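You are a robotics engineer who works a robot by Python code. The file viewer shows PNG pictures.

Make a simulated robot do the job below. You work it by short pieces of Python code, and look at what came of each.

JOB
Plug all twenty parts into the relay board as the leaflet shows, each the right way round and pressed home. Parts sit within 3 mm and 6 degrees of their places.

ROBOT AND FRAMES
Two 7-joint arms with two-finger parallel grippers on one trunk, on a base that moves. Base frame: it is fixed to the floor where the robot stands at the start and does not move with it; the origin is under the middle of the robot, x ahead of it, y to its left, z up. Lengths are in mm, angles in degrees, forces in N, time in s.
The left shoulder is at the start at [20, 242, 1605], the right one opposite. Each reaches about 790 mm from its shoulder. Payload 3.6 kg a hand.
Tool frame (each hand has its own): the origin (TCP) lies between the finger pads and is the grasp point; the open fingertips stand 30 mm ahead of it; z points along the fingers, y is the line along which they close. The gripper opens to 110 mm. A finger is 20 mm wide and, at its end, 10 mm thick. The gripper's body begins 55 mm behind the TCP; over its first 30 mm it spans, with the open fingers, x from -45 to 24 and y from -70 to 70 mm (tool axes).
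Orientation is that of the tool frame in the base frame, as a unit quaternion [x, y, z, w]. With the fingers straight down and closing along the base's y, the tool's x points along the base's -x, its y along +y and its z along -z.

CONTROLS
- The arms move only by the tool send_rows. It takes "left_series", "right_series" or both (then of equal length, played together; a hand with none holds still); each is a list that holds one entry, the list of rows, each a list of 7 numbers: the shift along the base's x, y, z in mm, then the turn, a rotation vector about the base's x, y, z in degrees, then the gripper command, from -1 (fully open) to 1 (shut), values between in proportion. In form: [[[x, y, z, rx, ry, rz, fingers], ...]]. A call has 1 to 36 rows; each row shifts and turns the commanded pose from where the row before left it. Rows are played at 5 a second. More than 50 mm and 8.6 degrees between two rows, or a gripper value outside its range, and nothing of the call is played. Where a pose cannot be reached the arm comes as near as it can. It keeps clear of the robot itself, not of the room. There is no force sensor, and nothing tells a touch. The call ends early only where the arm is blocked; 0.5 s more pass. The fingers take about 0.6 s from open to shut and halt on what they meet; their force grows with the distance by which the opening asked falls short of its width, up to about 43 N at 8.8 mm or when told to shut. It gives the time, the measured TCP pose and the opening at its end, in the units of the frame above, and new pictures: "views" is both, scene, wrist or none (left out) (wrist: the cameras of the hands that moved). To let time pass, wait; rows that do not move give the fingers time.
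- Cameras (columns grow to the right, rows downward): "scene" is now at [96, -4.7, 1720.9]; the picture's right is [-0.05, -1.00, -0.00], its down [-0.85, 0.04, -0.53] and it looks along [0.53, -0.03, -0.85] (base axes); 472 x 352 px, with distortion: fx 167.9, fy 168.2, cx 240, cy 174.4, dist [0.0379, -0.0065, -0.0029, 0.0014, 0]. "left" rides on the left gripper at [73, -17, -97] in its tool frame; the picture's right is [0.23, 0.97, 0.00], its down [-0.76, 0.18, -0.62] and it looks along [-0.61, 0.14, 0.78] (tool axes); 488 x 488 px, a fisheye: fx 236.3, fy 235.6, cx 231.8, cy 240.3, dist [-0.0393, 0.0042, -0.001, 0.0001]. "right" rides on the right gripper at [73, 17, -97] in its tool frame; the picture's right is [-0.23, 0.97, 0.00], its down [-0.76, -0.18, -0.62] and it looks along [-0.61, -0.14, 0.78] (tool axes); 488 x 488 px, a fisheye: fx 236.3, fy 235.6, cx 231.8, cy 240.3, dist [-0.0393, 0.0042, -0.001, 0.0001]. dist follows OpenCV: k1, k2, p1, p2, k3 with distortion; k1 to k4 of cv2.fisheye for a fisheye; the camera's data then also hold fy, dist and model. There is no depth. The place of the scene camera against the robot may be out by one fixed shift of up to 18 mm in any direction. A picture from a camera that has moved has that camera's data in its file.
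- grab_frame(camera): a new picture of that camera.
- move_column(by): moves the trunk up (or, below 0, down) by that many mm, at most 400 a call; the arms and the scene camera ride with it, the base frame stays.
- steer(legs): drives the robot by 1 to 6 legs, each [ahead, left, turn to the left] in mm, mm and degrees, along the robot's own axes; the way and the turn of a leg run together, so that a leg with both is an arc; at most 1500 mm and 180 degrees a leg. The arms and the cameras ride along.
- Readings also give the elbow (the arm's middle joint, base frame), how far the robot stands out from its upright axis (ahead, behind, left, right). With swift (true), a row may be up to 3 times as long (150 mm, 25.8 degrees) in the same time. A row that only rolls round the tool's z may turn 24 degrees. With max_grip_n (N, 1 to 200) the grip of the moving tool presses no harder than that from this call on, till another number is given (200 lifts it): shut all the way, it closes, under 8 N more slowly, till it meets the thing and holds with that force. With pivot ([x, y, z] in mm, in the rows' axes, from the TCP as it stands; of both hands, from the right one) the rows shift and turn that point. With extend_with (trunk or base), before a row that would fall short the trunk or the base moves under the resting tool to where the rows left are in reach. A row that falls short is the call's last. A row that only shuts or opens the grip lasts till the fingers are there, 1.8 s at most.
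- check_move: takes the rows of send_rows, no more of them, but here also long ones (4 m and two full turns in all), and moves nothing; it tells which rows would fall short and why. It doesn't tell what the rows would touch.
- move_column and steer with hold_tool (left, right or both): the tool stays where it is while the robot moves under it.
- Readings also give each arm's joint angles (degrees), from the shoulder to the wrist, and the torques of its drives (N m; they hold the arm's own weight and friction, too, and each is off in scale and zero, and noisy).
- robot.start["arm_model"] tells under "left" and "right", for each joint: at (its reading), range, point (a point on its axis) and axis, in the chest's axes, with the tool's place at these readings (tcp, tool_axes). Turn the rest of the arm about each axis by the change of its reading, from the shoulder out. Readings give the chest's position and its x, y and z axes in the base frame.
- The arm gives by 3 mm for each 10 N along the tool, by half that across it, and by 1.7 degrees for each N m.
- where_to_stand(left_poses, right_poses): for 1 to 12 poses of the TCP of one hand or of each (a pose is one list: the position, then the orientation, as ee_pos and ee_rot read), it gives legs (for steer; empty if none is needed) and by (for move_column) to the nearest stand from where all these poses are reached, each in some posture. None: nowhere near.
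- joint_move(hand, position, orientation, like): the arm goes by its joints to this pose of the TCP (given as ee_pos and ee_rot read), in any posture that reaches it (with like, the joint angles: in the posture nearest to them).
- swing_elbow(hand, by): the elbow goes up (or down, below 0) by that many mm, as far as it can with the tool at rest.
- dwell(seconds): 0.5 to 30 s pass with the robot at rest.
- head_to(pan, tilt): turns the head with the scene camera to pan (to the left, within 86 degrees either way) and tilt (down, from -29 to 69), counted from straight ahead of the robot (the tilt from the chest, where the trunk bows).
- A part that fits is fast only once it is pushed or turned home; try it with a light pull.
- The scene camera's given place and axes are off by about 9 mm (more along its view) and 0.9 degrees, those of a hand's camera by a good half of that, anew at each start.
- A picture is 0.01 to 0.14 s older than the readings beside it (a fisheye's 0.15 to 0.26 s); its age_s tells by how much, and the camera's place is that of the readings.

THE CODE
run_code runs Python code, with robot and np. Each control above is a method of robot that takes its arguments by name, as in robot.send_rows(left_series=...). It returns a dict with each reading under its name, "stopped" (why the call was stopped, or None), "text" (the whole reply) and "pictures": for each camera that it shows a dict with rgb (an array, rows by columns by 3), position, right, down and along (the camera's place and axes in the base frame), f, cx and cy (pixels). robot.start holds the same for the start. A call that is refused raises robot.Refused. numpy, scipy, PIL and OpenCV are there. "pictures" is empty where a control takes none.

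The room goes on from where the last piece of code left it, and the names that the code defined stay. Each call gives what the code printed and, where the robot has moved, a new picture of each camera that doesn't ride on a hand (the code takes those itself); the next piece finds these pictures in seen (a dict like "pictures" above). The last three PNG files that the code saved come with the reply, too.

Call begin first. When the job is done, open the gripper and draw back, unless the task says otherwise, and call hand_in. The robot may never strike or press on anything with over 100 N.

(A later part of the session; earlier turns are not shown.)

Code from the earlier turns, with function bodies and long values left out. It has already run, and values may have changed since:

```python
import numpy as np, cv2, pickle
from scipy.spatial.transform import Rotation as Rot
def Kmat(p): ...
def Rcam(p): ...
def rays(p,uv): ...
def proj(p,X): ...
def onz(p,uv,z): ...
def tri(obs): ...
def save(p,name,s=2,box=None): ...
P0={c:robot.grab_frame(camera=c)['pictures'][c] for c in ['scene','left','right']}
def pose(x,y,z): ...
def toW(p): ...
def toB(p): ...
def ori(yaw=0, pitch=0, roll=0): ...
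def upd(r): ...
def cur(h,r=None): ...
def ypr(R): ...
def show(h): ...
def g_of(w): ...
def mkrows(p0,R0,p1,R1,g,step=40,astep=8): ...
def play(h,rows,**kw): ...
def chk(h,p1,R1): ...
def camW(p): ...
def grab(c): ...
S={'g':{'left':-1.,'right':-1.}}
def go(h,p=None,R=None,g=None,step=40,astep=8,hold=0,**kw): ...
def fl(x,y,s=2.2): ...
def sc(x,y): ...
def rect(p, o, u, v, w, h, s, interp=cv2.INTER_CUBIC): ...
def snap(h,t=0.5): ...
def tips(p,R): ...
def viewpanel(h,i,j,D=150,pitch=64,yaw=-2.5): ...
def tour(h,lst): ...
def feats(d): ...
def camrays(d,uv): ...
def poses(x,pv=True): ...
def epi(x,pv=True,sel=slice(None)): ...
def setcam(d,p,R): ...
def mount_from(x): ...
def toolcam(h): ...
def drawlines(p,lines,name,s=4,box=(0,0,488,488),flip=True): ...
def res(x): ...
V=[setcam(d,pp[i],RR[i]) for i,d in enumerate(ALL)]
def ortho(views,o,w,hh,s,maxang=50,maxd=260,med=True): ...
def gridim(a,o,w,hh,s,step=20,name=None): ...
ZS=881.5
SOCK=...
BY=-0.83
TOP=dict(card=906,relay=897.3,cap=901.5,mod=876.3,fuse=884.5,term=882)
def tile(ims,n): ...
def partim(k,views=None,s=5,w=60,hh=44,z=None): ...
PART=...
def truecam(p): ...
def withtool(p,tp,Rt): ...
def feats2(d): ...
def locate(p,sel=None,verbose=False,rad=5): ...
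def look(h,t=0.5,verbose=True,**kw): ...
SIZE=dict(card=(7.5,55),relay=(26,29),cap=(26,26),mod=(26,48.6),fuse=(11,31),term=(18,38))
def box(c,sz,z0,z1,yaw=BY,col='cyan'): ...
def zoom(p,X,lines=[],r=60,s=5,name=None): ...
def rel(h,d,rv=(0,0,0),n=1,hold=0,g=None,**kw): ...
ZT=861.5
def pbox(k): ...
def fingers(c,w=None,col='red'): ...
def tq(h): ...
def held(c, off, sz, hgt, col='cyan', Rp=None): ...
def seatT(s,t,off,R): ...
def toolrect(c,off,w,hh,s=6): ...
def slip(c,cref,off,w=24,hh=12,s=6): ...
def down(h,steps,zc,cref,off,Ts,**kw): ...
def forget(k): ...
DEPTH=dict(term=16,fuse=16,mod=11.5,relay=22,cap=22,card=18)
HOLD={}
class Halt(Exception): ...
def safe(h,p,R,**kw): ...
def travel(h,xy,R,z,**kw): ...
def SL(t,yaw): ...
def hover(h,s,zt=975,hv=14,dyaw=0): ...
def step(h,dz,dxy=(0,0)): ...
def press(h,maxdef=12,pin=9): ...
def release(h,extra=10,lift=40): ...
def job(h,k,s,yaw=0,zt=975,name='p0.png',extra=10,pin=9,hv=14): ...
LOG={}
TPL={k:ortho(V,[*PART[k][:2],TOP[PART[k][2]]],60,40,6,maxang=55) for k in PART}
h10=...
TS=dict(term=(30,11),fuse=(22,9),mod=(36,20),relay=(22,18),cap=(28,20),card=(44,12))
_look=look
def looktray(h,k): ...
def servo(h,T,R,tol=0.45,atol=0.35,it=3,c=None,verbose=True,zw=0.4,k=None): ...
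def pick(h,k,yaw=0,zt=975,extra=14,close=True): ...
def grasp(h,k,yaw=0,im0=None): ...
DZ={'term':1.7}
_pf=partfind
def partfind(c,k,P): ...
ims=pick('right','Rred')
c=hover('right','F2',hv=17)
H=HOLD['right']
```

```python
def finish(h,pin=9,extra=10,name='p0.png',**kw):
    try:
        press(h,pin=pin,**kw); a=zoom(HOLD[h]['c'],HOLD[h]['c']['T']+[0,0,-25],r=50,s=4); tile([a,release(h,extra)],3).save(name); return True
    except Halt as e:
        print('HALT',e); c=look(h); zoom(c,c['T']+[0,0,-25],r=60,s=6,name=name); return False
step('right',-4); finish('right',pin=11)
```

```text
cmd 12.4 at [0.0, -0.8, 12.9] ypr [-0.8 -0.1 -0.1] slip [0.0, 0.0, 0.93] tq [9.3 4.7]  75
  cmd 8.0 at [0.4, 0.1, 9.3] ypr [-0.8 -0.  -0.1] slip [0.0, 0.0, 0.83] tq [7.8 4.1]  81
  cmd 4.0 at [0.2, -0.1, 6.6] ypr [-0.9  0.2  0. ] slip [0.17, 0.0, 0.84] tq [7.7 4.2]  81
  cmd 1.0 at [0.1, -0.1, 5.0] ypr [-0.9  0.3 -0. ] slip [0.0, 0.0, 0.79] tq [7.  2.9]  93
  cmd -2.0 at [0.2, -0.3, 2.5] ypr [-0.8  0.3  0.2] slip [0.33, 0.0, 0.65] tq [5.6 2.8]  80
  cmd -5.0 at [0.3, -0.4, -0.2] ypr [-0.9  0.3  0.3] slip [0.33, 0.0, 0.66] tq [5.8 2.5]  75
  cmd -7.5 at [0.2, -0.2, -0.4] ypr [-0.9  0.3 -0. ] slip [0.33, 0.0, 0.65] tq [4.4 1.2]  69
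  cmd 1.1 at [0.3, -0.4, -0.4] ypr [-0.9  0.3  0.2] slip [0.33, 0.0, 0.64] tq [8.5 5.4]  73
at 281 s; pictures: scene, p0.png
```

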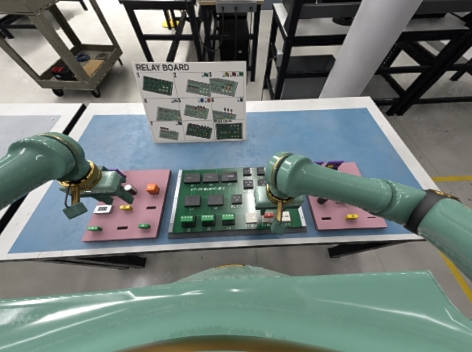

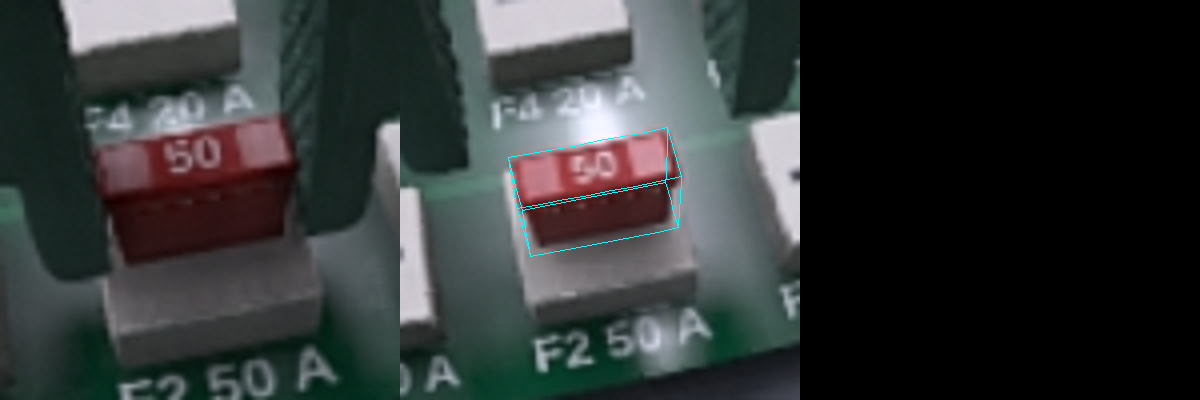

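```python
job('right','Ryel','F3',pin=11,hv=15)
travel('right',(618,-163),ori(),975)
for s in ['F1','F4','F5']: print(s,chk('left',[*SOCK[s],975],ori()))
```

```text
servo [-0.1, 0.0, -0.1]/0.3d/n15 (array([-0.2,  0. ,  0. ]), 0.8970317840576172)
  servo [-1.7, -0.5, 1.2]/0.3d/n-86 [-0.6, -0.6, 0.5]/0.4d/n-87 [0.4, -0.5, 0.1]/0.5d/n-86 (array([-0.2,  0. ,  0. ]), 0.8639856576919556)
Ryel width 29.8 29.8 off [-0.26, 0.32, 13.48] pf [0.2 0.7 0. ] 0.82 slip [0.0, 0.0, 0.72] n 6 ypr [-0.4  0.2 -0.2]
  servo [0.2, -0.7, 0.6]/0.3d/n54 [-0.4, 0.0, 0.3]/0.3d/n66 [-0.4, -0.1, 0.3]/0.3d/n56 
  hover slip [0.0, 0.0, 0.89]
  cmd 8.0 at [0.1, 0.4, 9.4] ypr [-1.   0.3 -0.2] slip [0.0, 0.0, 0.82] tq [7.2 3.8]  66
  cmd 4.0 at [0.2, 0.4, 6.5] ypr [-0.9  0.2 -0.1] slip [0.0, 0.0, 0.79] tq [6.4 3.4]  62
  cmd 1.0 at [-0.0, 0.5, 5.1] ypr [-0.9  0.4 -0.2] slip [0.0, 0.0, 0.71] tq [5.8 2.6]  61
  cmd -2.0 at [-0.1, 0.5, 2.5] ypr [-0.9  0.3 -0.2] slip [0.0, 0.0, 0.51] tq [5.4 2.9]  56
  cmd -5.0 at [0.3, 0.5, 0.2] ypr [-0.9  0.2 -0.1] slip [0.0, 0.0, 0.53] tq [5.7 2.2]  54
  cmd -7.5 at [0.2, 0.5, 0.2] ypr [-0.9  0.2 -0.1] slip [0.0, 0.0, 0.55] tq [4.  0.6]  53
  cmd 1.7 at [0.4, 0.4, 0.2] ypr [-0.9  0.  -0.1] slip [-0.17, 0.0, 0.49] tq [10.   5.6]  60
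F1 every row is in reach
F4 every row is in reach
F5 every row is in reach
at 313 s; pictures: scene, p0.png
```

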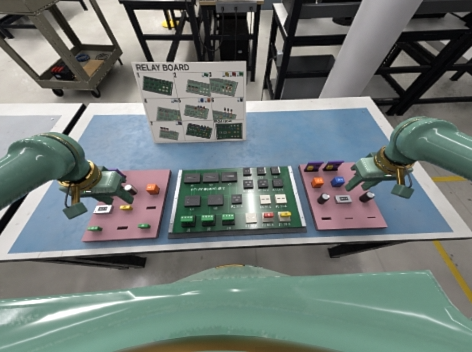

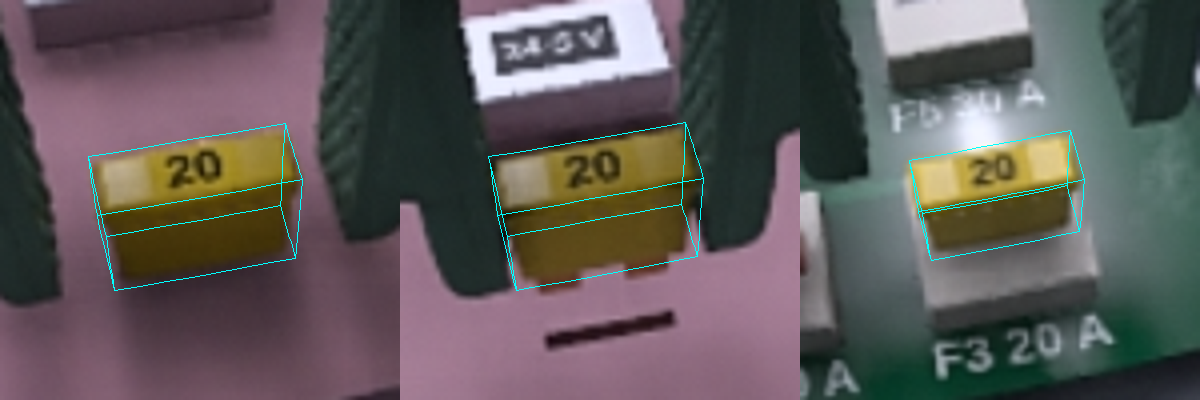

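```python
def chkpath(h,pts):
    p0,R0=cur(h); rows=[]
    for p,R in pts:
        rows+=mkrows(p0,R0,p,R,S['g'][h],step=50,astep=8.5); p0,R0=np.array(p,float),R
    return robot.check_move(**{h+'_series':[rows]})['text']
for s in ['F1','F4','F5']: print(s,chkpath('left',[([*SOCK[s],975],ori()),([*SOCK[s],905],ori())]))
job('left','Lg2','F1',pin=11,hv=15); show('left'); print(toW(S['r']['left_elbow']))
```

```text
F1 every row is in reach
F4 every row is in reach
F5 every row is in reach
  servo [0.4, -0.6, 0.1]/0.3d/n18 (array([-0.2,  0. ,  0. ]), 0.8828721642494202)
  servo [-1.0, -1.5, 2.8]/0.3d/n-84 [-0.2, 0.3, -0.8]/0.3d/n-85 (array([0., 0., 0.]), 0.8468875885009766)
Lg2 width 29.6 29.6 off [0.9, -0.32, 14.67] pf [-0.3 -0.8  0. ] 0.83 slip [0.0, 0.0, 0.98] n 10 ypr [-0.7 -0.1  0.3]
  servo [1.3, -0.1, 0.2]/0.3d/n31 [1.7, 0.3, -0.2]/0.3d/n28 [-0.0, -0.3, 0.7]/0.2d/n31 
  hover slip [0.0, 0.0, 0.84]
  cmd 8.0 at [0.1, 0.3, 9.6] ypr [-0.6 -0.1  0.1] slip [0.0, 0.0, 0.99] tq [11.5  5.3]  35
  cmd 4.0 at [0.1, 0.1, 6.9] ypr [-0.7 -0.1  0.2] slip [0.0, 0.0, 0.99] tq [11.4  5. ]  28
  cmd 1.0 at [-0.1, 0.0, 5.5] ypr [-0.6  0.1  0.2] slip [0.0, 0.0, 0.99] tq [9. 4.]  27
  cmd -2.0 at [-0.2, 0.1, 2.8] ypr [-0.6  0.2  0.1] slip [0.0, 0.0, 0.99] tq [8.1 3.6]  33
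  cmd -5.0 at [-0.1, 0.0, 0.4] ypr [-0.7  0.1  0.2] slip [0.0, 0.0, 0.99] tq [7.3 3. ]  32
  cmd -7.5 at [-0.1, 0.1, 0.3] ypr [-0.7  0.2  0.1] slip [0.0, 0.0, 0.99] tq [5.4 1.5]  31
  cmd 1.8 at [-0.1, 0.2, 0.3] ypr [-0.6  0.1  0. ] slip [0.0, 0.0, 0.99] tq [12.5  8. ]  30
left W [566.4 168.2 960.6] ypr [-0.7  0.1  0. ] w 40.8 q [48.2, 0.2, -77.0, 101.9, 97.5, -137.1, 140.4] t 340.7 stop None
[ 542.7  448.7 1084.4]
at 341 s; pictures: scene, p0.png
```

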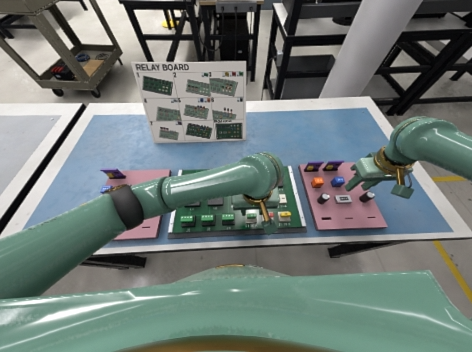

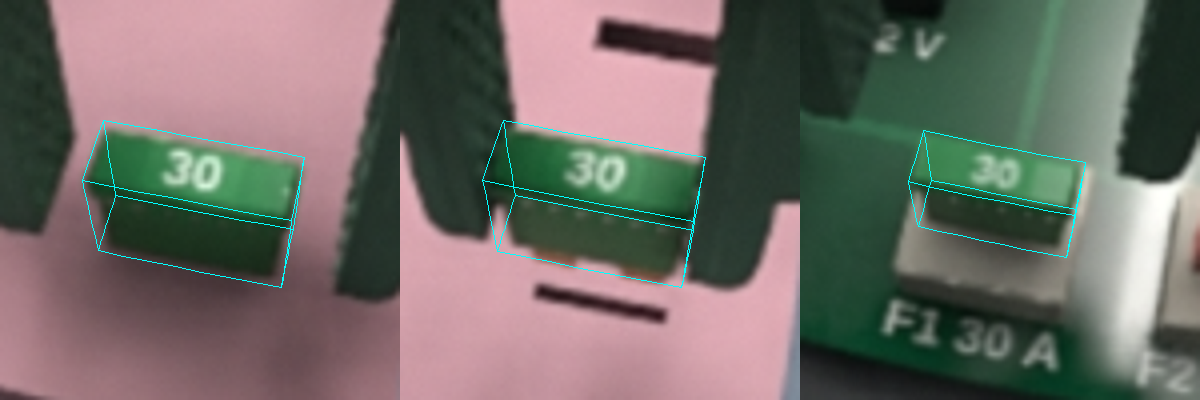

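```python
safe('right',[618,-230,985],ori())
if job('left','Lg1','F5',pin=11,hv=15):
    show('left')
    job('left','Lyel','F4',pin=11,hv=15,name='p1.png'); show('left')
```

```text
servo [1.8, 1.1, 0.0]/0.4d/n22 [-0.1, 0.2, -0.1]/0.3d/n25 (array([-0.2,  0. ,  0. ]), 0.8775712251663208)
  servo [0.6, -0.7, 0.3]/0.4d/n-86 [0.5, -0.1, -1.9]/0.5d/n-86 [-1.0, 0.4, 0.7]/0.5d/n-87 (array([-0.5,  0.5,  0. ]), 0.8669010400772095)
Lg1 width 29.5 29.5 off [1.11, -0.84, 12.97] pf [-0.5 -0.5  0. ] 0.86 slip [0.0, 0.0, 0.97] n 0 ypr [-0.7 -0.4 -0.2]
STOPPED stopped in row 16 (left hand): the arm was blocked; the commanded pose is now the measured one
HALT stopped in row 16 (left hand): the arm was blocked; the commanded pose is now the measured one
loc 58 / 58 shift [-0.38, -0.0, -0.56, -0.0, 0.01, -0.01] T [595.5, 380.07, 977.37] ypr [-0.67, -0.02, -3.34]
at 361 s; pictures: scene, p0.png
```

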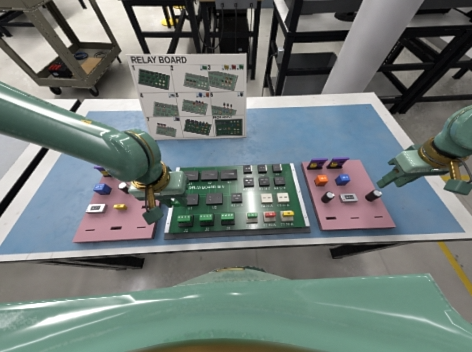

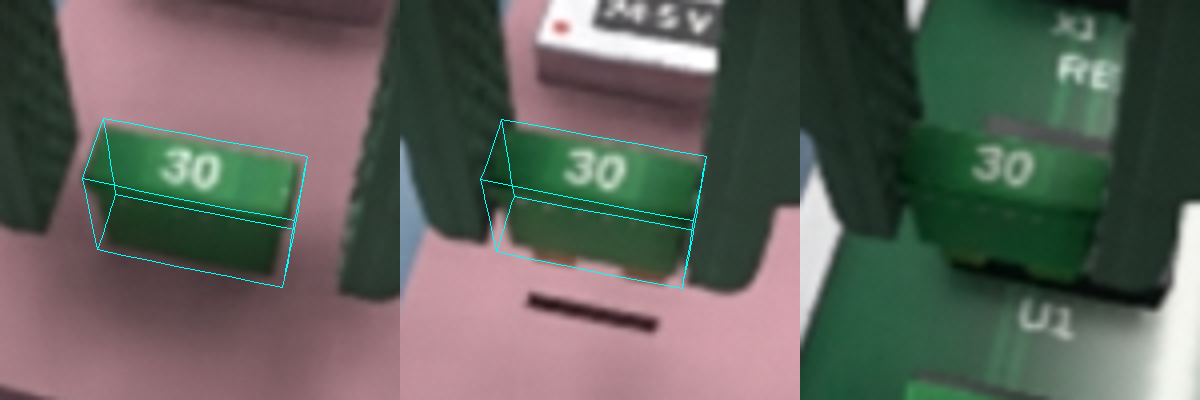

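```python
print(S['r']['text']); print(toW(S['r']['left_elbow']),toW(S['r']['chest position']))
sc_=grab('scene'); print({k:v for k,v in sc_.items() if k!='rgb'})
save(sc_,'s.png',2.2)
```

```text
time: 361.5
left_ee_pos: [684.5, 173.8, 977.4]
left_ee_rot: [0.167, 0.986, -0.029, -0.005]
left_width: 29.5
left_joint angles: [-67.6, 147.8, 46.1, 130.7, 94.5, -59.9, 111.9]
left_joint torques: [14.37, 1.09, 4.02, 1.05, 0.01, 0.05, -0.02]
left_elbow: [759.5, 404.7, 1342.2]
right_ee_pos: [514.2, -413.4, 983.6]
right_ee_rot: [0.158, 0.988, 0.0, 0.003]
right_width: 40.6
right_joint angles: [5.4, 86.9, -17.5, 112.6, 107.0, -90.0, 50.5]
right_joint torques: [7.04, 11.04, 7.22, 1.0, -0.01, -0.03, 0.01]
right_elbow: [233.2, -413.0, 1247.3]
trunk travel left (down, up): [-389.0, 374.0]
robot x, y, heading: [333.3, 138.5, -18.7]
stands out: [402.0, 325.0, 465.0, 616.0]
chest position: [362.0, 127.0, 1275.3]
chest axes: [[0.9454, -0.316, -0.0798], [0.3171, 0.9484, 0.0001], [0.0756, -0.0254, 0.9968]]
head pan, tilt: [-3.0, 57.8]
[ 594.   622.7 1342.2] [ 303.8  234.2 1275.3]
{'position': array([ 407.3,  229.6, 1390.7]), 'right': array([-0.1, -1. , -0. ]), 'down': array([-0.8,  0. , -0.5]), 'along': array([ 0.5, -0. , -0.8]), 'f': 167.9, 'cx': 240.0, 'cy': 174.4, 'fy': 168.2, 'dist': array([ 0., -0., -0.,  0.,  0.]), 'model': 'radial', 'age_s': 0.047, 'cam': 'scene'}
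at 361 s; pictures: s.png
```

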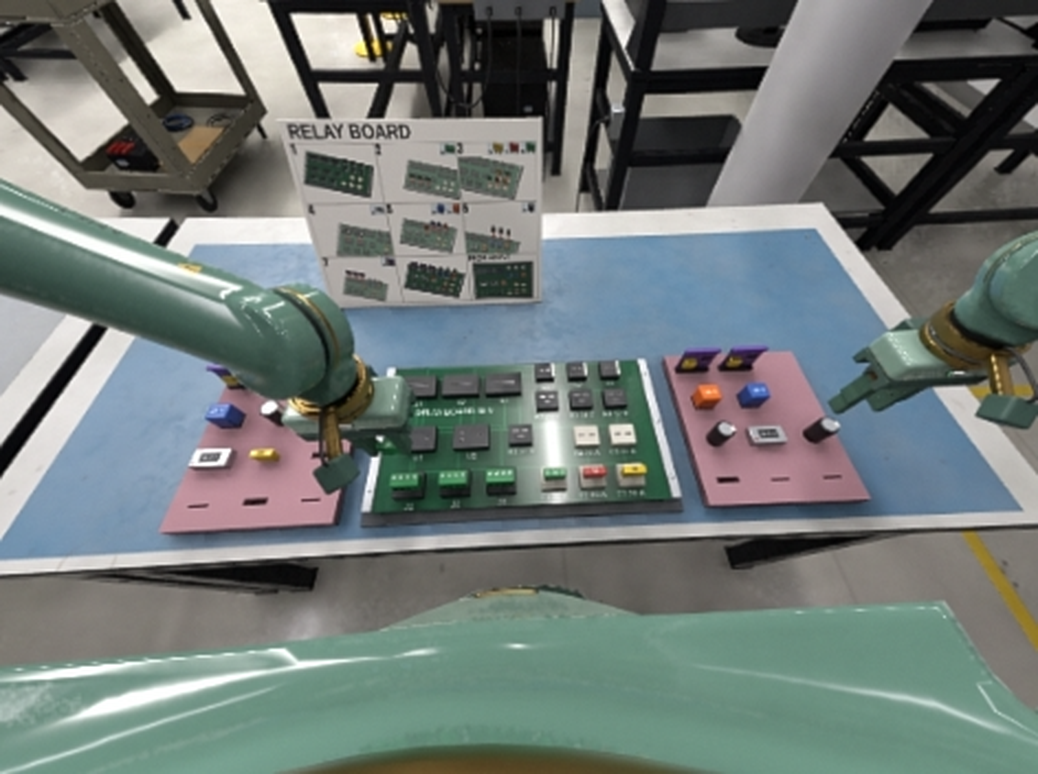

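```python
print(chkpath('left',[([590,480,1000],ori(BY))]))
print(chkpath('left',[([590,480,1000],ori(BY)),([590,600,1060],ori(BY))]))
print(chkpath('left',[([590,480,1000],ori(BY)),([590,600,1060],ori(BY,25))]))
```

```text
every row is in reach
every row is in reach
left hand would fall short: row 5, 6 (row 5: joint 4 at its end (1 is at the shoulder); short by 23.0 mm and 4.0 degrees; the last pose is in reach with the trunk moved by 50.0 mm; with extend_with the robot looks for a place from which the rows are in reach)
at 361 s; pictures: scene
```

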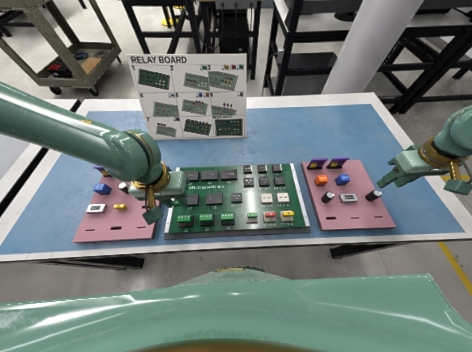

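```python
safe('left',[590,480,1000],ori(BY),step=20); show('left'); print(toW(S['r']['left_elbow']),toW(S['r']['chest position']))
safe('left',[590,640,1020],ori(BY),step=20); show('left'); print(toW(S['r']['left_elbow']),toW(S['r']['chest position']))
```

```text
left W [590.1 478.4 999.7] ypr [-0.9  0.3  0.3] w 29.5 q [-58.0, 130.0, 35.6, 135.5, 96.3, -64.6, 97.5] t 363.1 stop None
[ 525.1  705.2 1361.3] [ 302.5  234.3 1284.3]
left W [ 588.   642.  1021.7] ypr [-0.5 -0.3 -0.2] w 29.5 q [-24.7, 89.3, 12.9, 125.9, 108.1, -92.8, 64.1] t 365.4 stop None
[ 347.5  787.8 1280.8] [ 299.8  235.  1291.4]
at 365 s; pictures: scene
```

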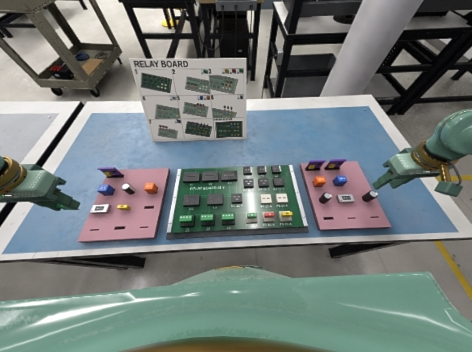

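```python
r=upd(robot.swing_elbow(hand='left',by=-130)); show('left'); print(toW(S['r']['left_elbow']),toW(S['r']['chest position'])); print(r['text'][-300:])
```

```text
left W [ 588.   641.6 1022. ] ypr [-0.5 -0.2 -0.2] w 29.5 q [-4.0, 62.3, 8.6, 125.9, 116.7, -133.6, 77.8] t 366.7 stop None
[ 331.9  758.  1146.8] [ 299.8  234.9 1291.7]
.6, 1244.7]
trunk travel left (down, up): [-405.0, 358.0]
robot x, y, heading: [333.3, 138.5, -18.7]
stands out: [401.0, 325.0, 597.0, 616.0]
chest position: [358.4, 128.9, 1291.7]
chest axes: [[0.9461, -0.3163, -0.0701], [0.3171, 0.9484, 0.0], [0.0665, -0.0223, 0.9975]]
head pan, tilt: [-3.0, 57.8]
at 367 s; pictures: scene
```

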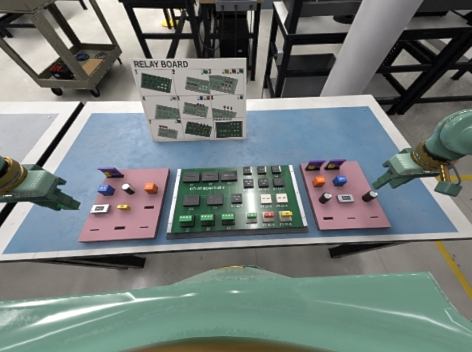

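```python
h11=r'''
def guard(h):
    q=S['r'][h+'_joint angles']; ez=S['r'][h+'_elbow'][2]
    if q[1]>68 and ez>1150:
        upd(robot.swing_elbow(hand=h,by=float(max(-130,1135-ez)))); print('  elbow down',q[:3],'->',S['r'][h+'_joint angles'][:3],S['r'][h+'_elbow'][2])
def travel(h,xy,R,z,**kw):
    p,R0=cur(h)
    if p[2]<z-6: safe(h,[p[0],p[1],z],R0)
    p,R0=cur(h); T=np.array([xy[0],xy[1],z]); n=int(np.ceil(np.linalg.norm(T-p)/200)); n=max(n,1)
    dR=(R*R0.inv()).as_rotvec()
    for i in range(1,n+1):
        guard(h); safe(h,p+(T-p)*i/n,Rot.from_rotvec(dR*i/n)*R0,**kw)
    guard(h)
'''
exec(h11); guard('right'); show('right')
travel('left',(620,450),ori(BY),985); show('left')
c=hover('left','F5',hv=15); show('left'); H=HOLD['left']
zoom(c,c['T']+[0,0,-25],held(c,H['off'],SIZE['fuse'],23)+box(SOCK['F5'],(32,36),865.3,ZS,col='yellow'),r=60,s=6,name='p0.png')
```

```text
elbow down [5.9, 83.0, -18.3] -> [-1.5, 60.1, 6.8] 1136.0
right W [ 618.  -231.   983.6] ypr [0.1 0.3 0.1] w 40.6 q [-1.5, 60.1, 6.8, 110.8, 105.5, -124.5, 58.1] t 368.0 stop None
left W [620.8 450.7 985.9] ypr [-0.9  0.  -0.2] w 29.5 q [32.8, 43.3, -42.9, 125.8, 108.8, -140.3, 111.6] t 369.6 stop None
  servo [-0.7, 0.7, -0.0]/0.3d/n59 [0.1, 1.1, 0.3]/0.3d/n57 [-0.3, 1.2, 0.8]/0.5d/n62 [0.6, 0.4, -0.1]/0.4d/n62 [0.3, 0.4, 0.2]/0.2d/n59 
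  hover slip [0.17, 0.0, 0.79]
left W [628.9  55.4 932.2] ypr [-0.9 -0.1 -0.1] w 29.5 q [55.5, -22.0, -78.1, 59.1, 83.1, -112.5, 112.5] t 379.1 stop None
at 379 s; pictures: scene, p0.png
```

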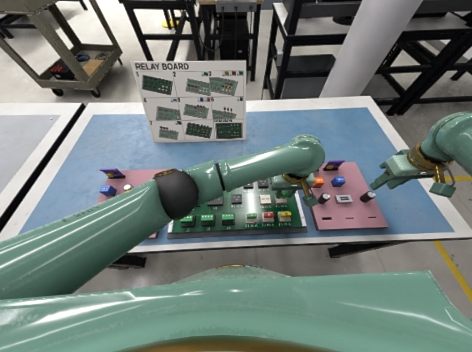

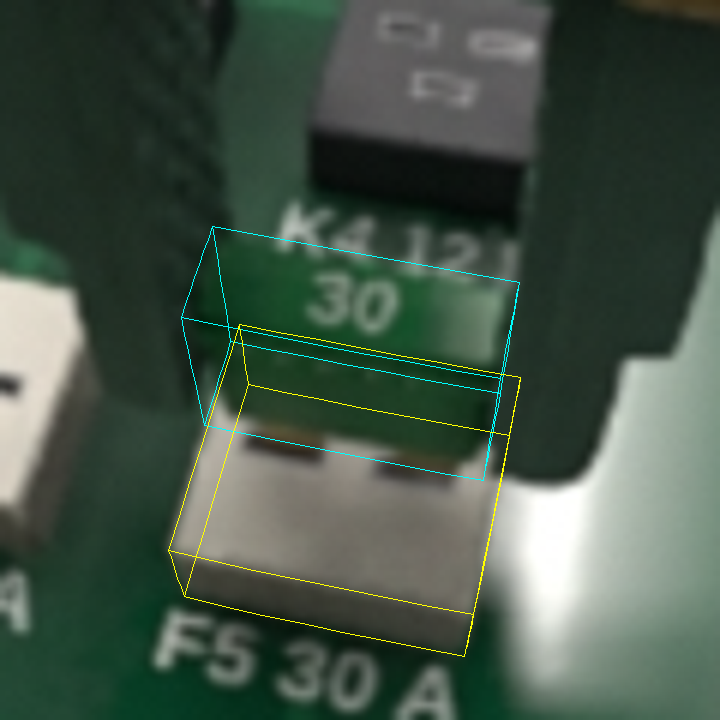

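```python
rel('left',(0,0,10)); upd(robot.swing_elbow(hand='left',by=45)); show('left')
def realign(h,hv=15):
    H=HOLD[h]; c=servo(h,H['Ts']+[0,0,hv],H['R'],it=5); H['cref']=c; H['zc']=c['T'][2]; return c
c=realign('left'); show('left')
```

```text
left W [630.4  55.1 943.2] ypr [-0.9 -0.1 -0.1] w 29.5 q [70.1, -21.1, -95.6, 60.6, 99.3, -98.6, 113.7] t 380.6 stop None
  servo [-0.1, 0.9, -9.8]/0.1d/n48 [-0.1, -0.1, 0.2]/0.1d/n73 
left W [628.6  55.9 931.8] ypr [-0.9 -0.1 -0.1] w 29.5 q [68.8, -21.2, -96.0, 59.6, 97.9, -97.5, 112.6] t 382.2 stop None
at 382 s; pictures: scene
```

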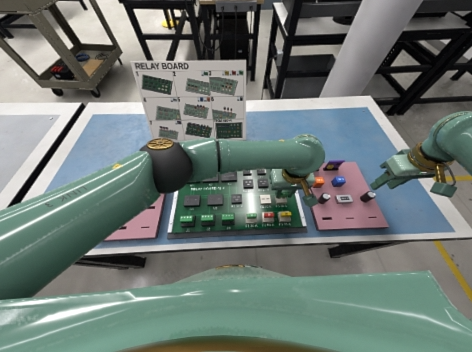

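```python
Pw=camW(P0['scene']); print('right foot',onz(Pw,(303,245),0),onz(Pw,(335,228),0))
Pw=camW(P0['right']); print('right foot',onz(Pw,(211,118),0),'left foot',onz(Pw,(425,173),0))
rel('left',(0,0,50),n=3); upd(robot.swing_elbow(hand='left',by=-30))
r=upd(robot.steer(legs=[[0,-100,0]],hold_tool='left')); print(r['stopped'],r['robot x, y, heading'],toW([*r['robot x, y, heading'][:2],0])); show('left'); show('right')
c=look('left')
```

```text
right foot [[ 530. -474.    0.]] [[ 776.9 -766.7    0. ]]
right foot [[ 511.9 -496.     0. ]] left foot [[552.3 959.1   0. ]]
None [304.2, 42.4, -18.7] [275.5 135.8   0. ]
left W [629.3  57.3 982.4] ypr [-0.9 -0.1 -0.1] w 29.5 q [68.9, 0.0, -87.0, 91.2, 102.8, -114.0, 126.7] t 386.4 stop None
right W [ 617.4 -332.5  983.5] ypr [0.1 0.3 0.1] w 40.6 q [-1.2, 58.8, 5.9, 109.9, 103.8, -124.1, 57.1] t 386.4 stop None
loc 34 / 36 shift [-0.05, -0.07, -0.24, -0.0, 0.0, 0.01] T [629.0, 57.7, 982.82] ypr [-0.92, -0.04, -0.12]
at 387 s; pictures: scene
```

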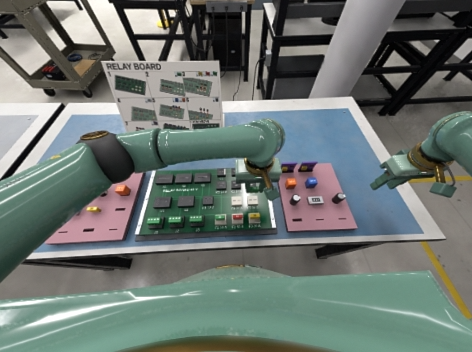

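```python
c=hover('left','F5',hv=15)
if finish('left',pin=11):
    job('left','Lyel','F4',pin=11,hv=15,name='p1.png'); show('left')
```

```text
servo [0.7, -0.1, -1.2]/0.1d/n60 [0.1, 0.2, -0.8]/0.1d/n58 
  hover slip [0.17, 0.0, 0.79]
  cmd 8.0 at [0.1, 0.0, 8.2] ypr [-0.9 -0.2  0.5] slip [0.0, 0.0, 0.77] tq [13.9  3.7]  81
  cmd 4.0 at [-0.1, 0.1, 5.7] ypr [-0.9 -0.   0.4] slip [0.0, 0.0, 0.81] tq [11.9  3.5]  73
  cmd 1.0 at [-0.1, -0.0, 4.7] ypr [-0.9 -0.1  0.4] slip [0.0, 0.0, 0.8] tq [10.6  2.9]  73
  cmd -2.0 at [-0.1, 0.0, 1.3] ypr [-0.9  0.   0.4] slip [0.0, 0.0, 0.81] tq [10.9  2.8]  77
  cmd -5.0 at [-0.0, 0.2, 0.1] ypr [-0.9 -0.   0.2] slip [0.0, 0.0, 0.8] tq [9.2 1.9]  67
  cmd -7.5 at [-0.0, 0.3, 0.0] ypr [-0.9 -0.   0.1] slip [0.0, 0.0, 0.81] tq [7.3 1. ]  65
  cmd 1.5 at [0.1, 0.3, 0.1] ypr [-0.8 -0.1  0.1] slip [0.0, 0.0, 0.82] tq [14.8  5.3]  69
  elbow down [53.1, 83.3, -70.7] -> [3.0, 57.4, 1.2] 1128.4
  servo [-0.0, 0.0, -1.2]/0.5d/n34 [-0.1, -0.3, 0.1]/0.3d/n36 (array([ 0. , -0.2,  0. ]), 0.9605206251144409)
  servo [-0.1, 1.0, 0.2]/0.4d/n34 [0.6, -0.4, 0.6]/0.4d/n34 [0.3, -0.2, 0.4]/0.4d/n33 (array([-0.2,  0. ,  0. ]), 0.9039807915687561)
Lyel width 29.9 29.9 off [-0.07, -0.26, 13.55] pf [-0.7 -0.2  0. ] 0.87 slip [0.0, 0.0, 0.98] n 29 ypr [-0.5  0.   0.2]
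  servo [-1.1, 0.2, -0.6]/0.5d/n63 [-0.1, 0.6, -0.2]/0.4d/n71 [0.0, -0.1, -0.3]/0.2d/n63 
  hover slip [0.0, 0.0, 0.78]
  cmd 8.0 at [0.6, 0.1, 8.9] ypr [-0.7 -0.2  0.3] slip [0.17, 0.0, 0.82] tq [13.1  5.5]  70
  cmd 4.0 at [0.4, 0.1, 6.3] ypr [-0.8 -0.1  0.3] slip [0.0, 0.0, 0.85] tq [12.4  4.9]  75
  cmd 1.0 at [0.5, -0.0, 5.1] ypr [-0.8 -0.2  0.4] slip [0.0, 0.0, 0.86] tq [11.   3.8]  76
  cmd -2.0 at [0.4, 0.0, 3.8] ypr [-0.7 -0.1  0.3] slip [0.0, 0.0, 0.86] tq [9.7 3. ]  64
  cmd -5.0 at [0.3, 0.2, -0.2] ypr [-0.7  0.   0.2] slip [0.0, 0.0, 0.85] tq [10.   3.5]  72
  cmd -7.5 at [0.3, 0.2, -0.2] ypr [-0.7  0.1  0.2] slip [0.0, 0.0, 0.86] tq [8.3 2.1]  85
  cmd 1.3 at [0.6, 0.1, -0.2] ypr [-0.8 -0.3  0.3] slip [0.0, 0.0, 0.86] tq [16.1  7.6]  79
left W [628.6 112.7 957.2] ypr [-0.7  0.1  0.1] w 40.8 q [48.0, 5.8, -68.3, 98.8, 96.8, -137.2, 128.0] t 439.5 stop None
at 440 s; pictures: scene, p0.png, p1.png
```

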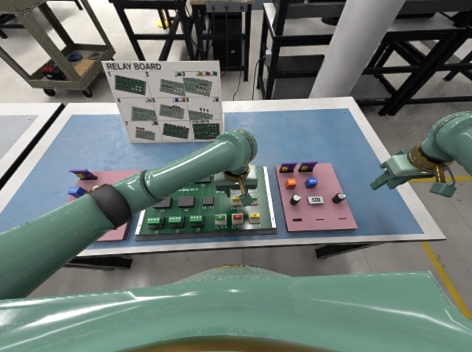

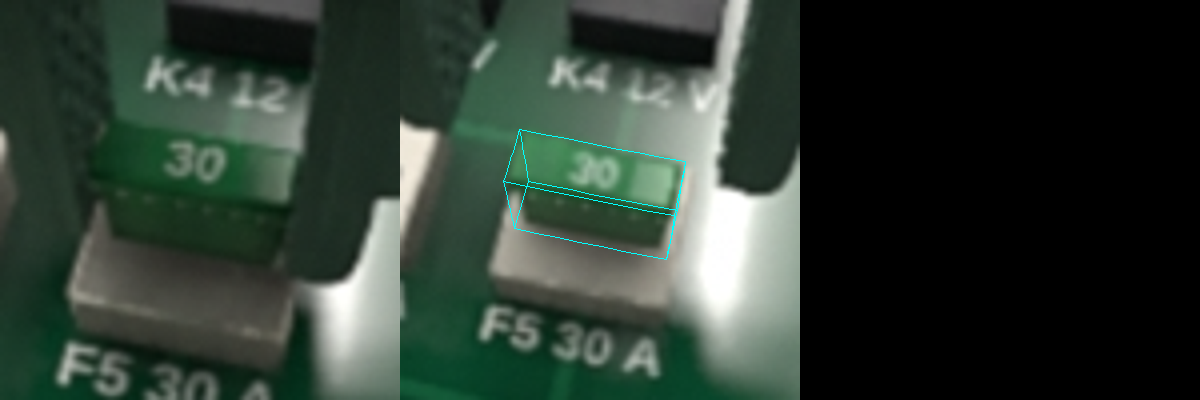

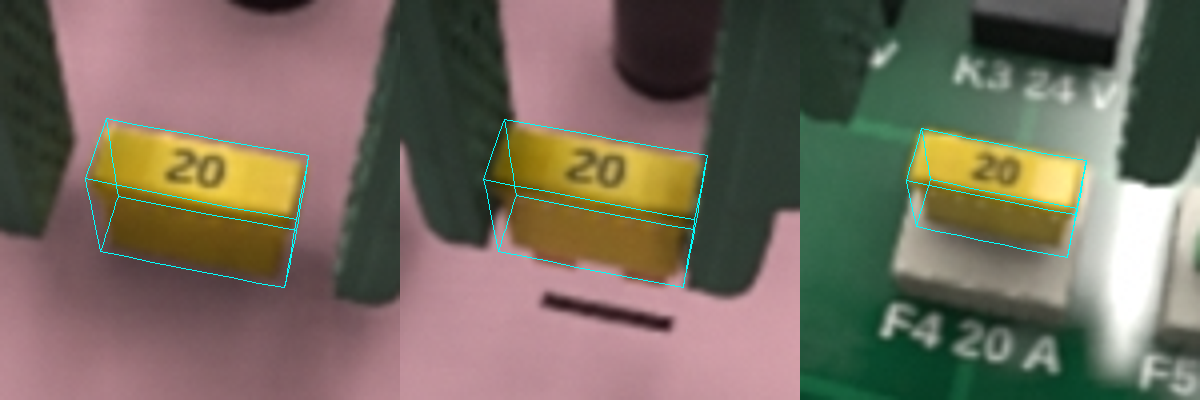

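```python
travel('left',(630,400),ori(BY),985)
r=upd(robot.steer(legs=[[0,100,0]])); print(r['stopped'],r['robot x, y, heading'],toW([*r['robot x, y, heading'][:2],0])); show('left'); show('right')
ims=pick('left','Lmod'); tile(ims,3).save('p0.png')
def inspect(name='p1.png'):
    H=HOLD['left']; t=H['t']
    travel('left',(650,480),ori(BY),995)
    safe('left',[660,345,1030],ori(-90,55)); guard('right'); safe('right',[660,0,1010],ori(40,20)); safe('right',[660,200,1030],ori(90,50))
    cr=look('right'); cl=look('left',t=0)
    Pb=cl['T']+cl['R'].apply(H['off']+[0,0,TOP[t]-ZT])
    a=zoom(cr,Pb,[],r=40,s=7); b=zoom(cr,Pb,held(cl,H['off'],SIZE[t],TOP[t]-ZT),r=40,s=7); tile([a,b],2).save(name)
    safe('right',[650,-50,1000],ori(30,10)); safe('right',[640,-163,985],ori()); safe('left',[650,440,995],ori(BY)); show('left'); show('right')
    return cr,cl
cr,cl=inspect()
```

```text
None [335.2, 138.8, -18.7] [274.7 237.    0. ]
left W [629.3 496.7 985.9] ypr [-0.9  0.3  0.3] w 40.8 q [31.1, 51.1, -39.9, 124.2, 105.3, -130.8, 99.3] t 444.4 stop None
right W [ 617.7 -231.4  984.5] ypr [0.1 0.3 0.1] w 40.6 q [-1.2, 58.7, 5.9, 109.8, 103.7, -124.2, 57.1] t 444.4 stop None
  servo [-1.0, 1.5, -1.4]/0.2d/n18 [-0.1, -0.7, -0.4]/0.3d/n18 (array([0.2, 0. , 0. ]), 0.975317120552063)
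  servo [1.0, -0.0, 0.5]/0.3d/n24 [0.7, -0.1, -0.9]/0.3d/n18 [0.1, -0.1, -0.3]/0.3d/n21 (array([0., 0., 0.]), 0.9641842246055603)
Lmod width 48.6 48.6 off [-0.65, -0.57, 18.6] pf [0. 0. 0.] 0.95 slip [0.0, 0.0, 1.0] n 8 ypr [-0.9 -0.1 -0.3]
  elbow down [10.0, 69.2, -13.7] -> [6.6, 57.5, -1.4] 1132.2
loc 64 / 70 shift [-0.26, 0.2, -0.27, 0.01, 0.01, 0.03] T [662.52, 201.6, 1030.28] ypr [89.7, 50.42, 0.46]
loc 93 / 95 shift [0.69, -1.73, 0.56, -0.04, -0.02, 0.03] T [660.13, 345.52, 1031.08] ypr [-89.54, 55.13, -0.16]
left W [651.7 438.2 994.7] ypr [-0.9 -0.2  0.2] w 48.6 q [39.4, 40.0, -46.3, 119.2, 110.3, -140.5, 111.1] t 474.9 stop None
right W [ 639.9 -163.6  984.7] ypr [-0.   0.1  0. ] w 40.6 q [13.5, 57.9, -13.0, 113.1, 104.0, -125.3, 70.6] t 474.9 stop None
at 475 s; pictures: scene, p0.png, p1.png
```

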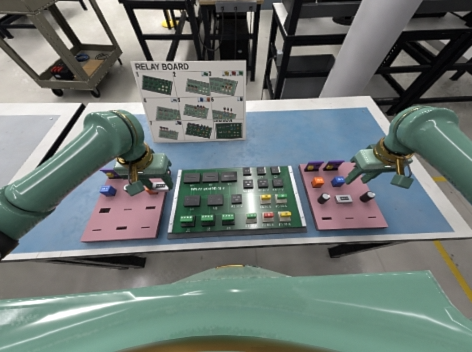

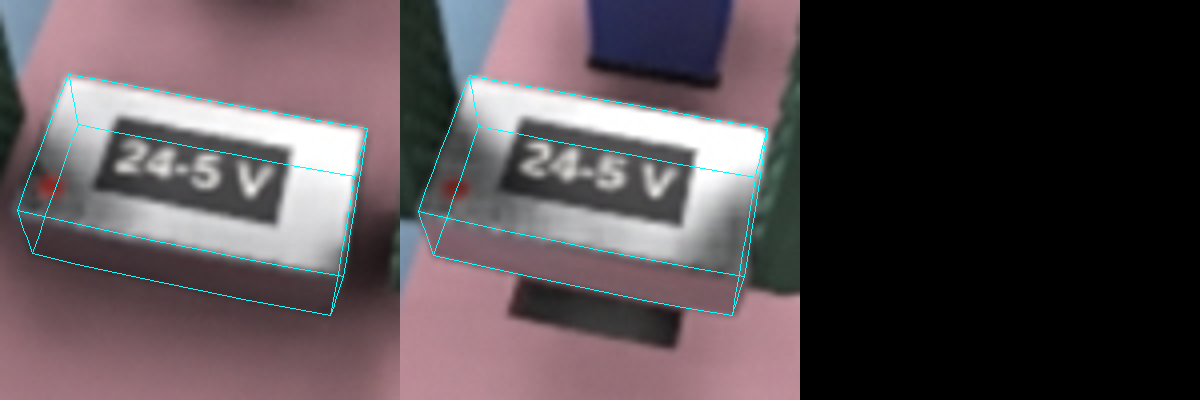

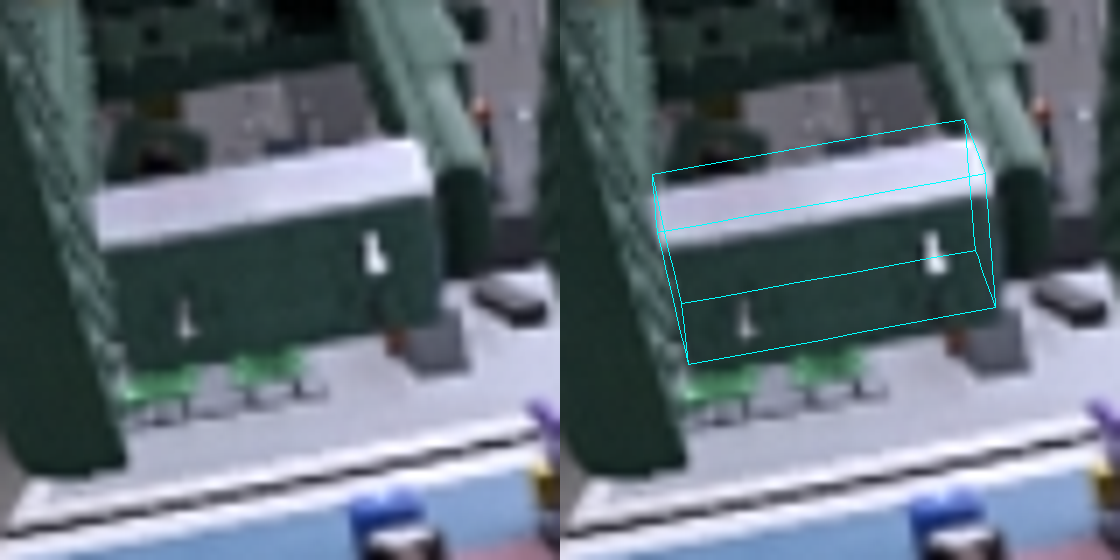

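```python
c=hover('left','U1',hv=14)
if finish('left',pin=9):
    travel('left',(650,560),ori(BY),985)
    job('right','Rmod','U2',name='p1.png'); show('right')
```

```text
servo [-0.4, 0.1, 0.7]/0.3d/n124 [0.3, -0.1, 1.0]/0.3d/n131 [-0.2, 0.2, 0.2]/0.4d/n133 [-0.6, 0.2, 0.8]/0.3d/n125 [0.3, 0.1, 0.1]/0.3d/n137 
  hover slip [2.17, -0.33, 0.92]
  cmd 6.0 at [0.6, 0.3, 9.5] ypr [-0.7  0.1  0.2] slip [0.0, 0.0, 1.0] tq [7.7 4.7]  117
  cmd 2.0 at [0.6, 0.4, 7.5] ypr [-0.8  0.1  0.2] slip [0.0, 0.0, 1.0] tq [6.2 3. ]  122
  cmd -1.0 at [0.5, 0.4, 3.6] ypr [-0.8  0.1  0.1] slip [0.0, 0.0, 0.99] tq [6.4 3.5]  130
  cmd -4.0 at [0.4, 0.4, 3.5] ypr [-0.8  0.2  0.2] slip [0.0, 0.0, 1.0] tq [5.2 1.8]  125
  cmd -7.0 at [0.2, 0.4, 3.3] ypr [-0.7  0.5  0.1] slip [0.0, 0.0, 0.99] tq [ 2.1 -0.5]  130
  cmd -10.0 at [0.4, 0.3, 3.3] ypr [-0.8  0.2  0.1] slip [0.0, 0.0, 0.99] tq [ 0.1 -3. ]  131
HALT stuck
loc 132 / 137 shift [0.12, -0.17, 0.28, -0.03, 0.01, 0.01] T [639.35, 366.72, 918.13] ypr [-0.78, 0.19, 0.11]
at 490 s; pictures: scene, p0.png
```

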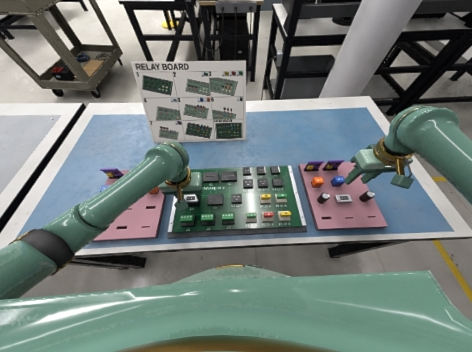

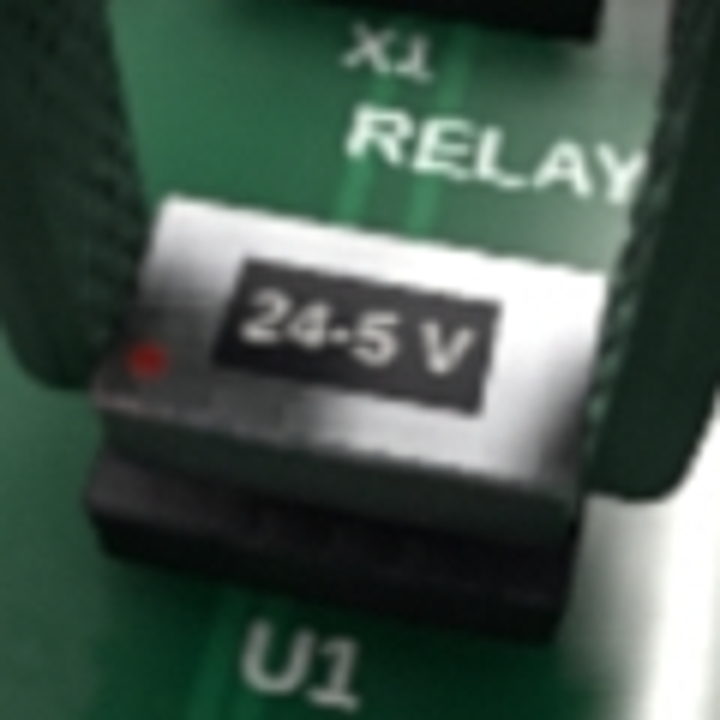

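```python
H=HOLD['left']; print('slip at inspection',slip(cl,H['c3'],H['off'],36,20))
H['c']=look('left',verbose=False); im=release('left')
c=S['last']; cs=[c]
rel('left',(50,-30,0),n=3); cs.append(look('left'))
rel('left',(30,70,0),n=3); cs.append(look('left'))
def height(k,s,cs,rng=np.arange(-3,6.1,1)):
    t=PART[k][2]; z0=ZS+TOP[t]-ZT; A=[];b=[]
    for c in cs:
        P=np.array([*SOCK[s],z0]); d,mx=partfind(c,k,P); v=P+d-c['position']; v/=np.linalg.norm(v)
        print('   ',s,d,round(mx,2),(v[:2]/v[2]).round(2).tolist())
        if mx>0.5: Mx=np.eye(3)-np.outer(v,v); A.append(Mx); b.append(Mx@d)
    return np.linalg.solve(sum(A),sum(b))
print(height('Lmod','U1',cs))
tile([zoom(c,[*SOCK['U1'],890],box(SOCK['U1'],SIZE['mod'],ZS,ZS+14.8),r=50,s=4) for c in cs],3).save('p0.png')
```

```text
slip at inspection [ 2.2 -0.5  0.9]
  cmd 4.8 at [0.7, 0.3, 3.3] ypr [-0.8 -0.3  0.1] slip [0.0, 0.0, 0.99] tq [13.9  8.9]  131
loc 187 / 189 shift [-0.12, 0.65, -0.28, -0.0, -0.0, -0.03] T [687.96, 335.71, 959.26] ypr [-0.77, -0.19, 0.11]
loc 152 / 155 shift [0.68, 1.23, 0.44, 0.01, -0.0, 0.03] T [717.59, 405.52, 958.72] ypr [-0.82, -0.21, 0.1]
    U1 [ 0.3 -0.2  0. ] 0.98 [-0.44, -0.1]
    U1 [ 0.2 -0.2  0. ] 0.99 [-0.14, -0.28]
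    U1 [ 0.2 -0.3  0. ] 0.97 [0.04, 0.14]
[ 0.2 -0.3  0.4]
at 499 s; pictures: scene, p0.png
```

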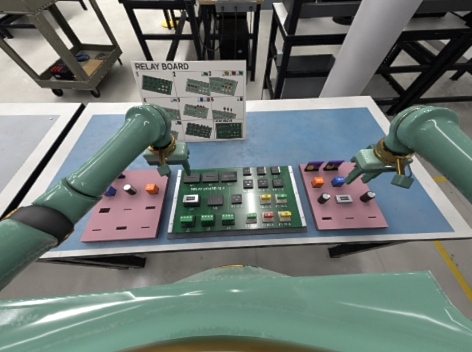

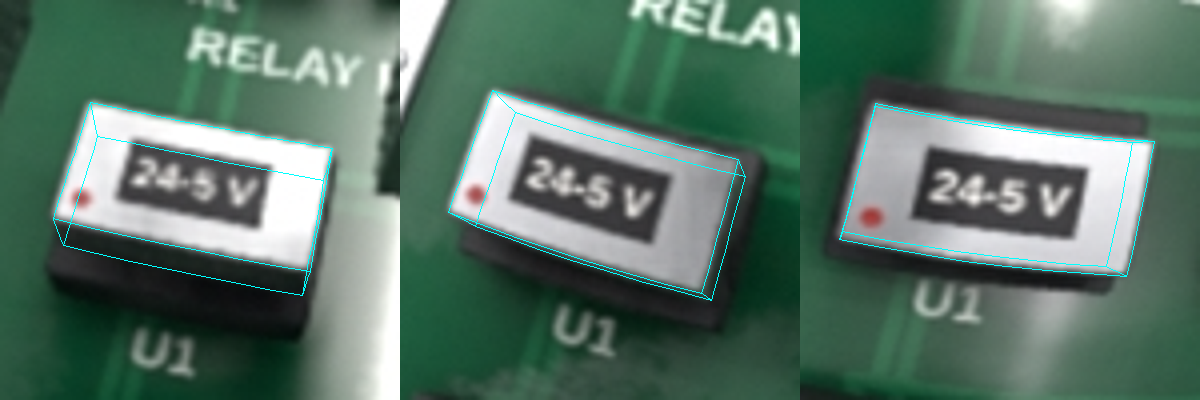

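```python
h12=r'''
def guard(h,thr=None):
    q=S['r'][h+'_joint angles']; ez=S['r'][h+'_elbow'][2]
    thr=thr or (84 if HOLD.get(h) else 62)
    if q[1]>thr and ez>1140:
        upd(robot.swing_elbow(hand=h,by=float(max(-130,1120-ez)))); print('  elbow down',h,q[:3],'->',S['r'][h+'_joint angles'][:3],S['r'][h+'_elbow'][2])
_hover=hover
def hover(h,s,zt=975,hv=14,dyaw=0):
    c=_hover(h,s,zt,hv,dyaw); H=HOLD[h]
    if np.abs(slip(c,H['c3'],H['off'],*SL(H['t'],H['yaw']))[:2]).max()>0.8: raise Halt('slipped in hand')
    return c
'''
exec(h12)
travel('left',(690,560),ori(BY),985)
job('right','Rmod','U2'); show('right')
```

```text
servo [-1.8, -0.5, 0.8]/0.4d/n19 [-0.8, -0.5, 0.8]/0.2d/n22 [0.1, 0.3, 0.0]/0.1d/n17 (array([-0.2,  0. ,  0. ]), 0.9169515371322632)
  servo [-0.2, -0.6, -0.6]/0.1d/n16 [-0.1, -0.6, -0.8]/0.1d/n16 [-0.0, -0.1, 0.2]/0.1d/n16 (array([-0.3,  0. ,  0. ]), 0.9189063310623169)
Rmod width 48.5 48.5 off [0.01, 0.21, 17.56] pf [0. 0. 0.] 0.91 slip [0.0, 0.0, 0.99] n 16 ypr [-0.7  0.1  0. ]
  servo [-0.2, -1.6, -0.2]/0.4d/n114 [0.0, -0.2, -0.3]/0.2d/n117 
  hover slip [0.0, 0.0, 0.9]
  cmd 6.0 at [-0.2, -0.0, 7.2] ypr [-0.8  0.1  0.2] slip [0.0, 0.0, 1.0] tq [10.5  4.4]  126
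  cmd 2.0 at [-0.0, 0.0, 5.1] ypr [-0.8 -0.1  0.1] slip [0.0, 0.0, 1.0] tq [9.6 3. ]  132
  cmd -1.0 at [-0.0, -0.1, 2.3] ypr [-0.8 -0.1  0.2] slip [0.0, 0.0, 1.0] tq [9.7 3. ]  143
  cmd -4.0 at [-0.2, 0.0, 0.5] ypr [-0.8  0.1  0.1] slip [0.0, 0.0, 1.0] tq [8.3 2.8]  146
  cmd -6.5 at [-0.1, 0.0, 0.4] ypr [-0.8  0.1  0. ] slip [0.0, 0.0, 0.99] tq [6.1 1.4]  152
  cmd 1.9 at [0.0, 0.1, 0.4] ypr [-0.8 -0.1  0. ] slip [0.0, 0.0, 1.0] tq [13.9  6.1]  153
right W [638.9 285.9 952.7] ypr [-0.8 -0.1 -0.1] w 58.8 q [46.8, -0.6, -66.2, 90.9, 92.3, -136.9, 125.4] t 531.2 stop None
at 531 s; pictures: scene, p0.png
```

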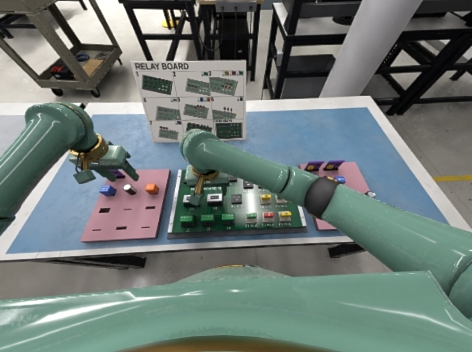

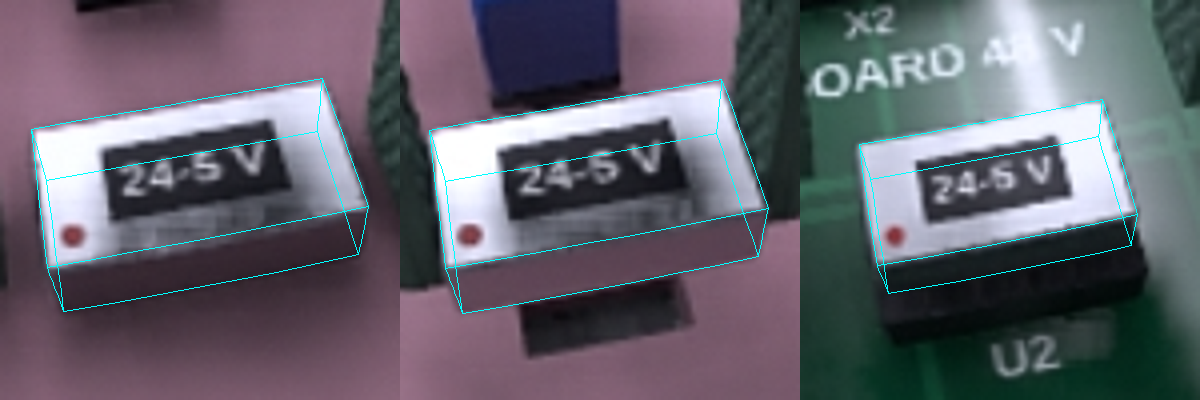

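```python
travel('right',(650,-150),ori(),985,g=-1.)
ims=pick('left','Lor',zt=985); tile(ims,3).save('p0.png')
cr,cl=inspect(); H=HOLD['left']; print(slip(cl,H['c3'],H['off'],20,20))
```

```text
servo [0.4, -0.5, 0.1]/0.5d/n84 [-0.4, -0.2, 0.0]/0.4d/n79 [-0.6, -0.3, 0.3]/0.1d/n77 (array([0., 0., 0.]), 0.9307088255882263)
  servo [-0.9, 0.8, 0.6]/0.1d/n71 [-0.3, 0.6, -0.0]/0.1d/n65 [0.1, -0.3, -0.7]/0.2d/n72 (array([ 0.2, -0.2,  0. ]), 0.9070213437080383)
Lor width 28.8 28.8 off [-0.87, -0.11, 9.31] pf [1.  0.3 0. ] 0.89 slip [0.0, 0.0, 0.99] n 70 ypr [-0.8  0.   0.2]
loc 81 / 85 shift [-0.17, 0.23, 0.24, 0.01, 0.01, 0.06] T [659.64, 201.34, 1029.44] ypr [90.18, 49.84, -0.29]
loc 93 / 98 shift [-0.3, -2.06, 0.93, -0.04, 0.0, 0.03] T [661.41, 342.6, 1032.36] ypr [-89.5, 55.21, -0.45]
left W [649.1 440.3 994.3] ypr [-1.2 -0.3 -0.1] w 28.8 q [39.0, 40.6, -45.9, 119.9, 110.7, -140.5, 111.0] t 563.0 stop None
right W [ 640.3 -163.1  984.4] ypr [ 0.2 -0.2  0.1] w 110.0 q [17.5, 63.8, -21.2, 113.1, 103.6, -116.8, 68.7] t 563.0 stop None
[0. 0. 1.]
at 563 s; pictures: scene, p0.png, p1.png
```

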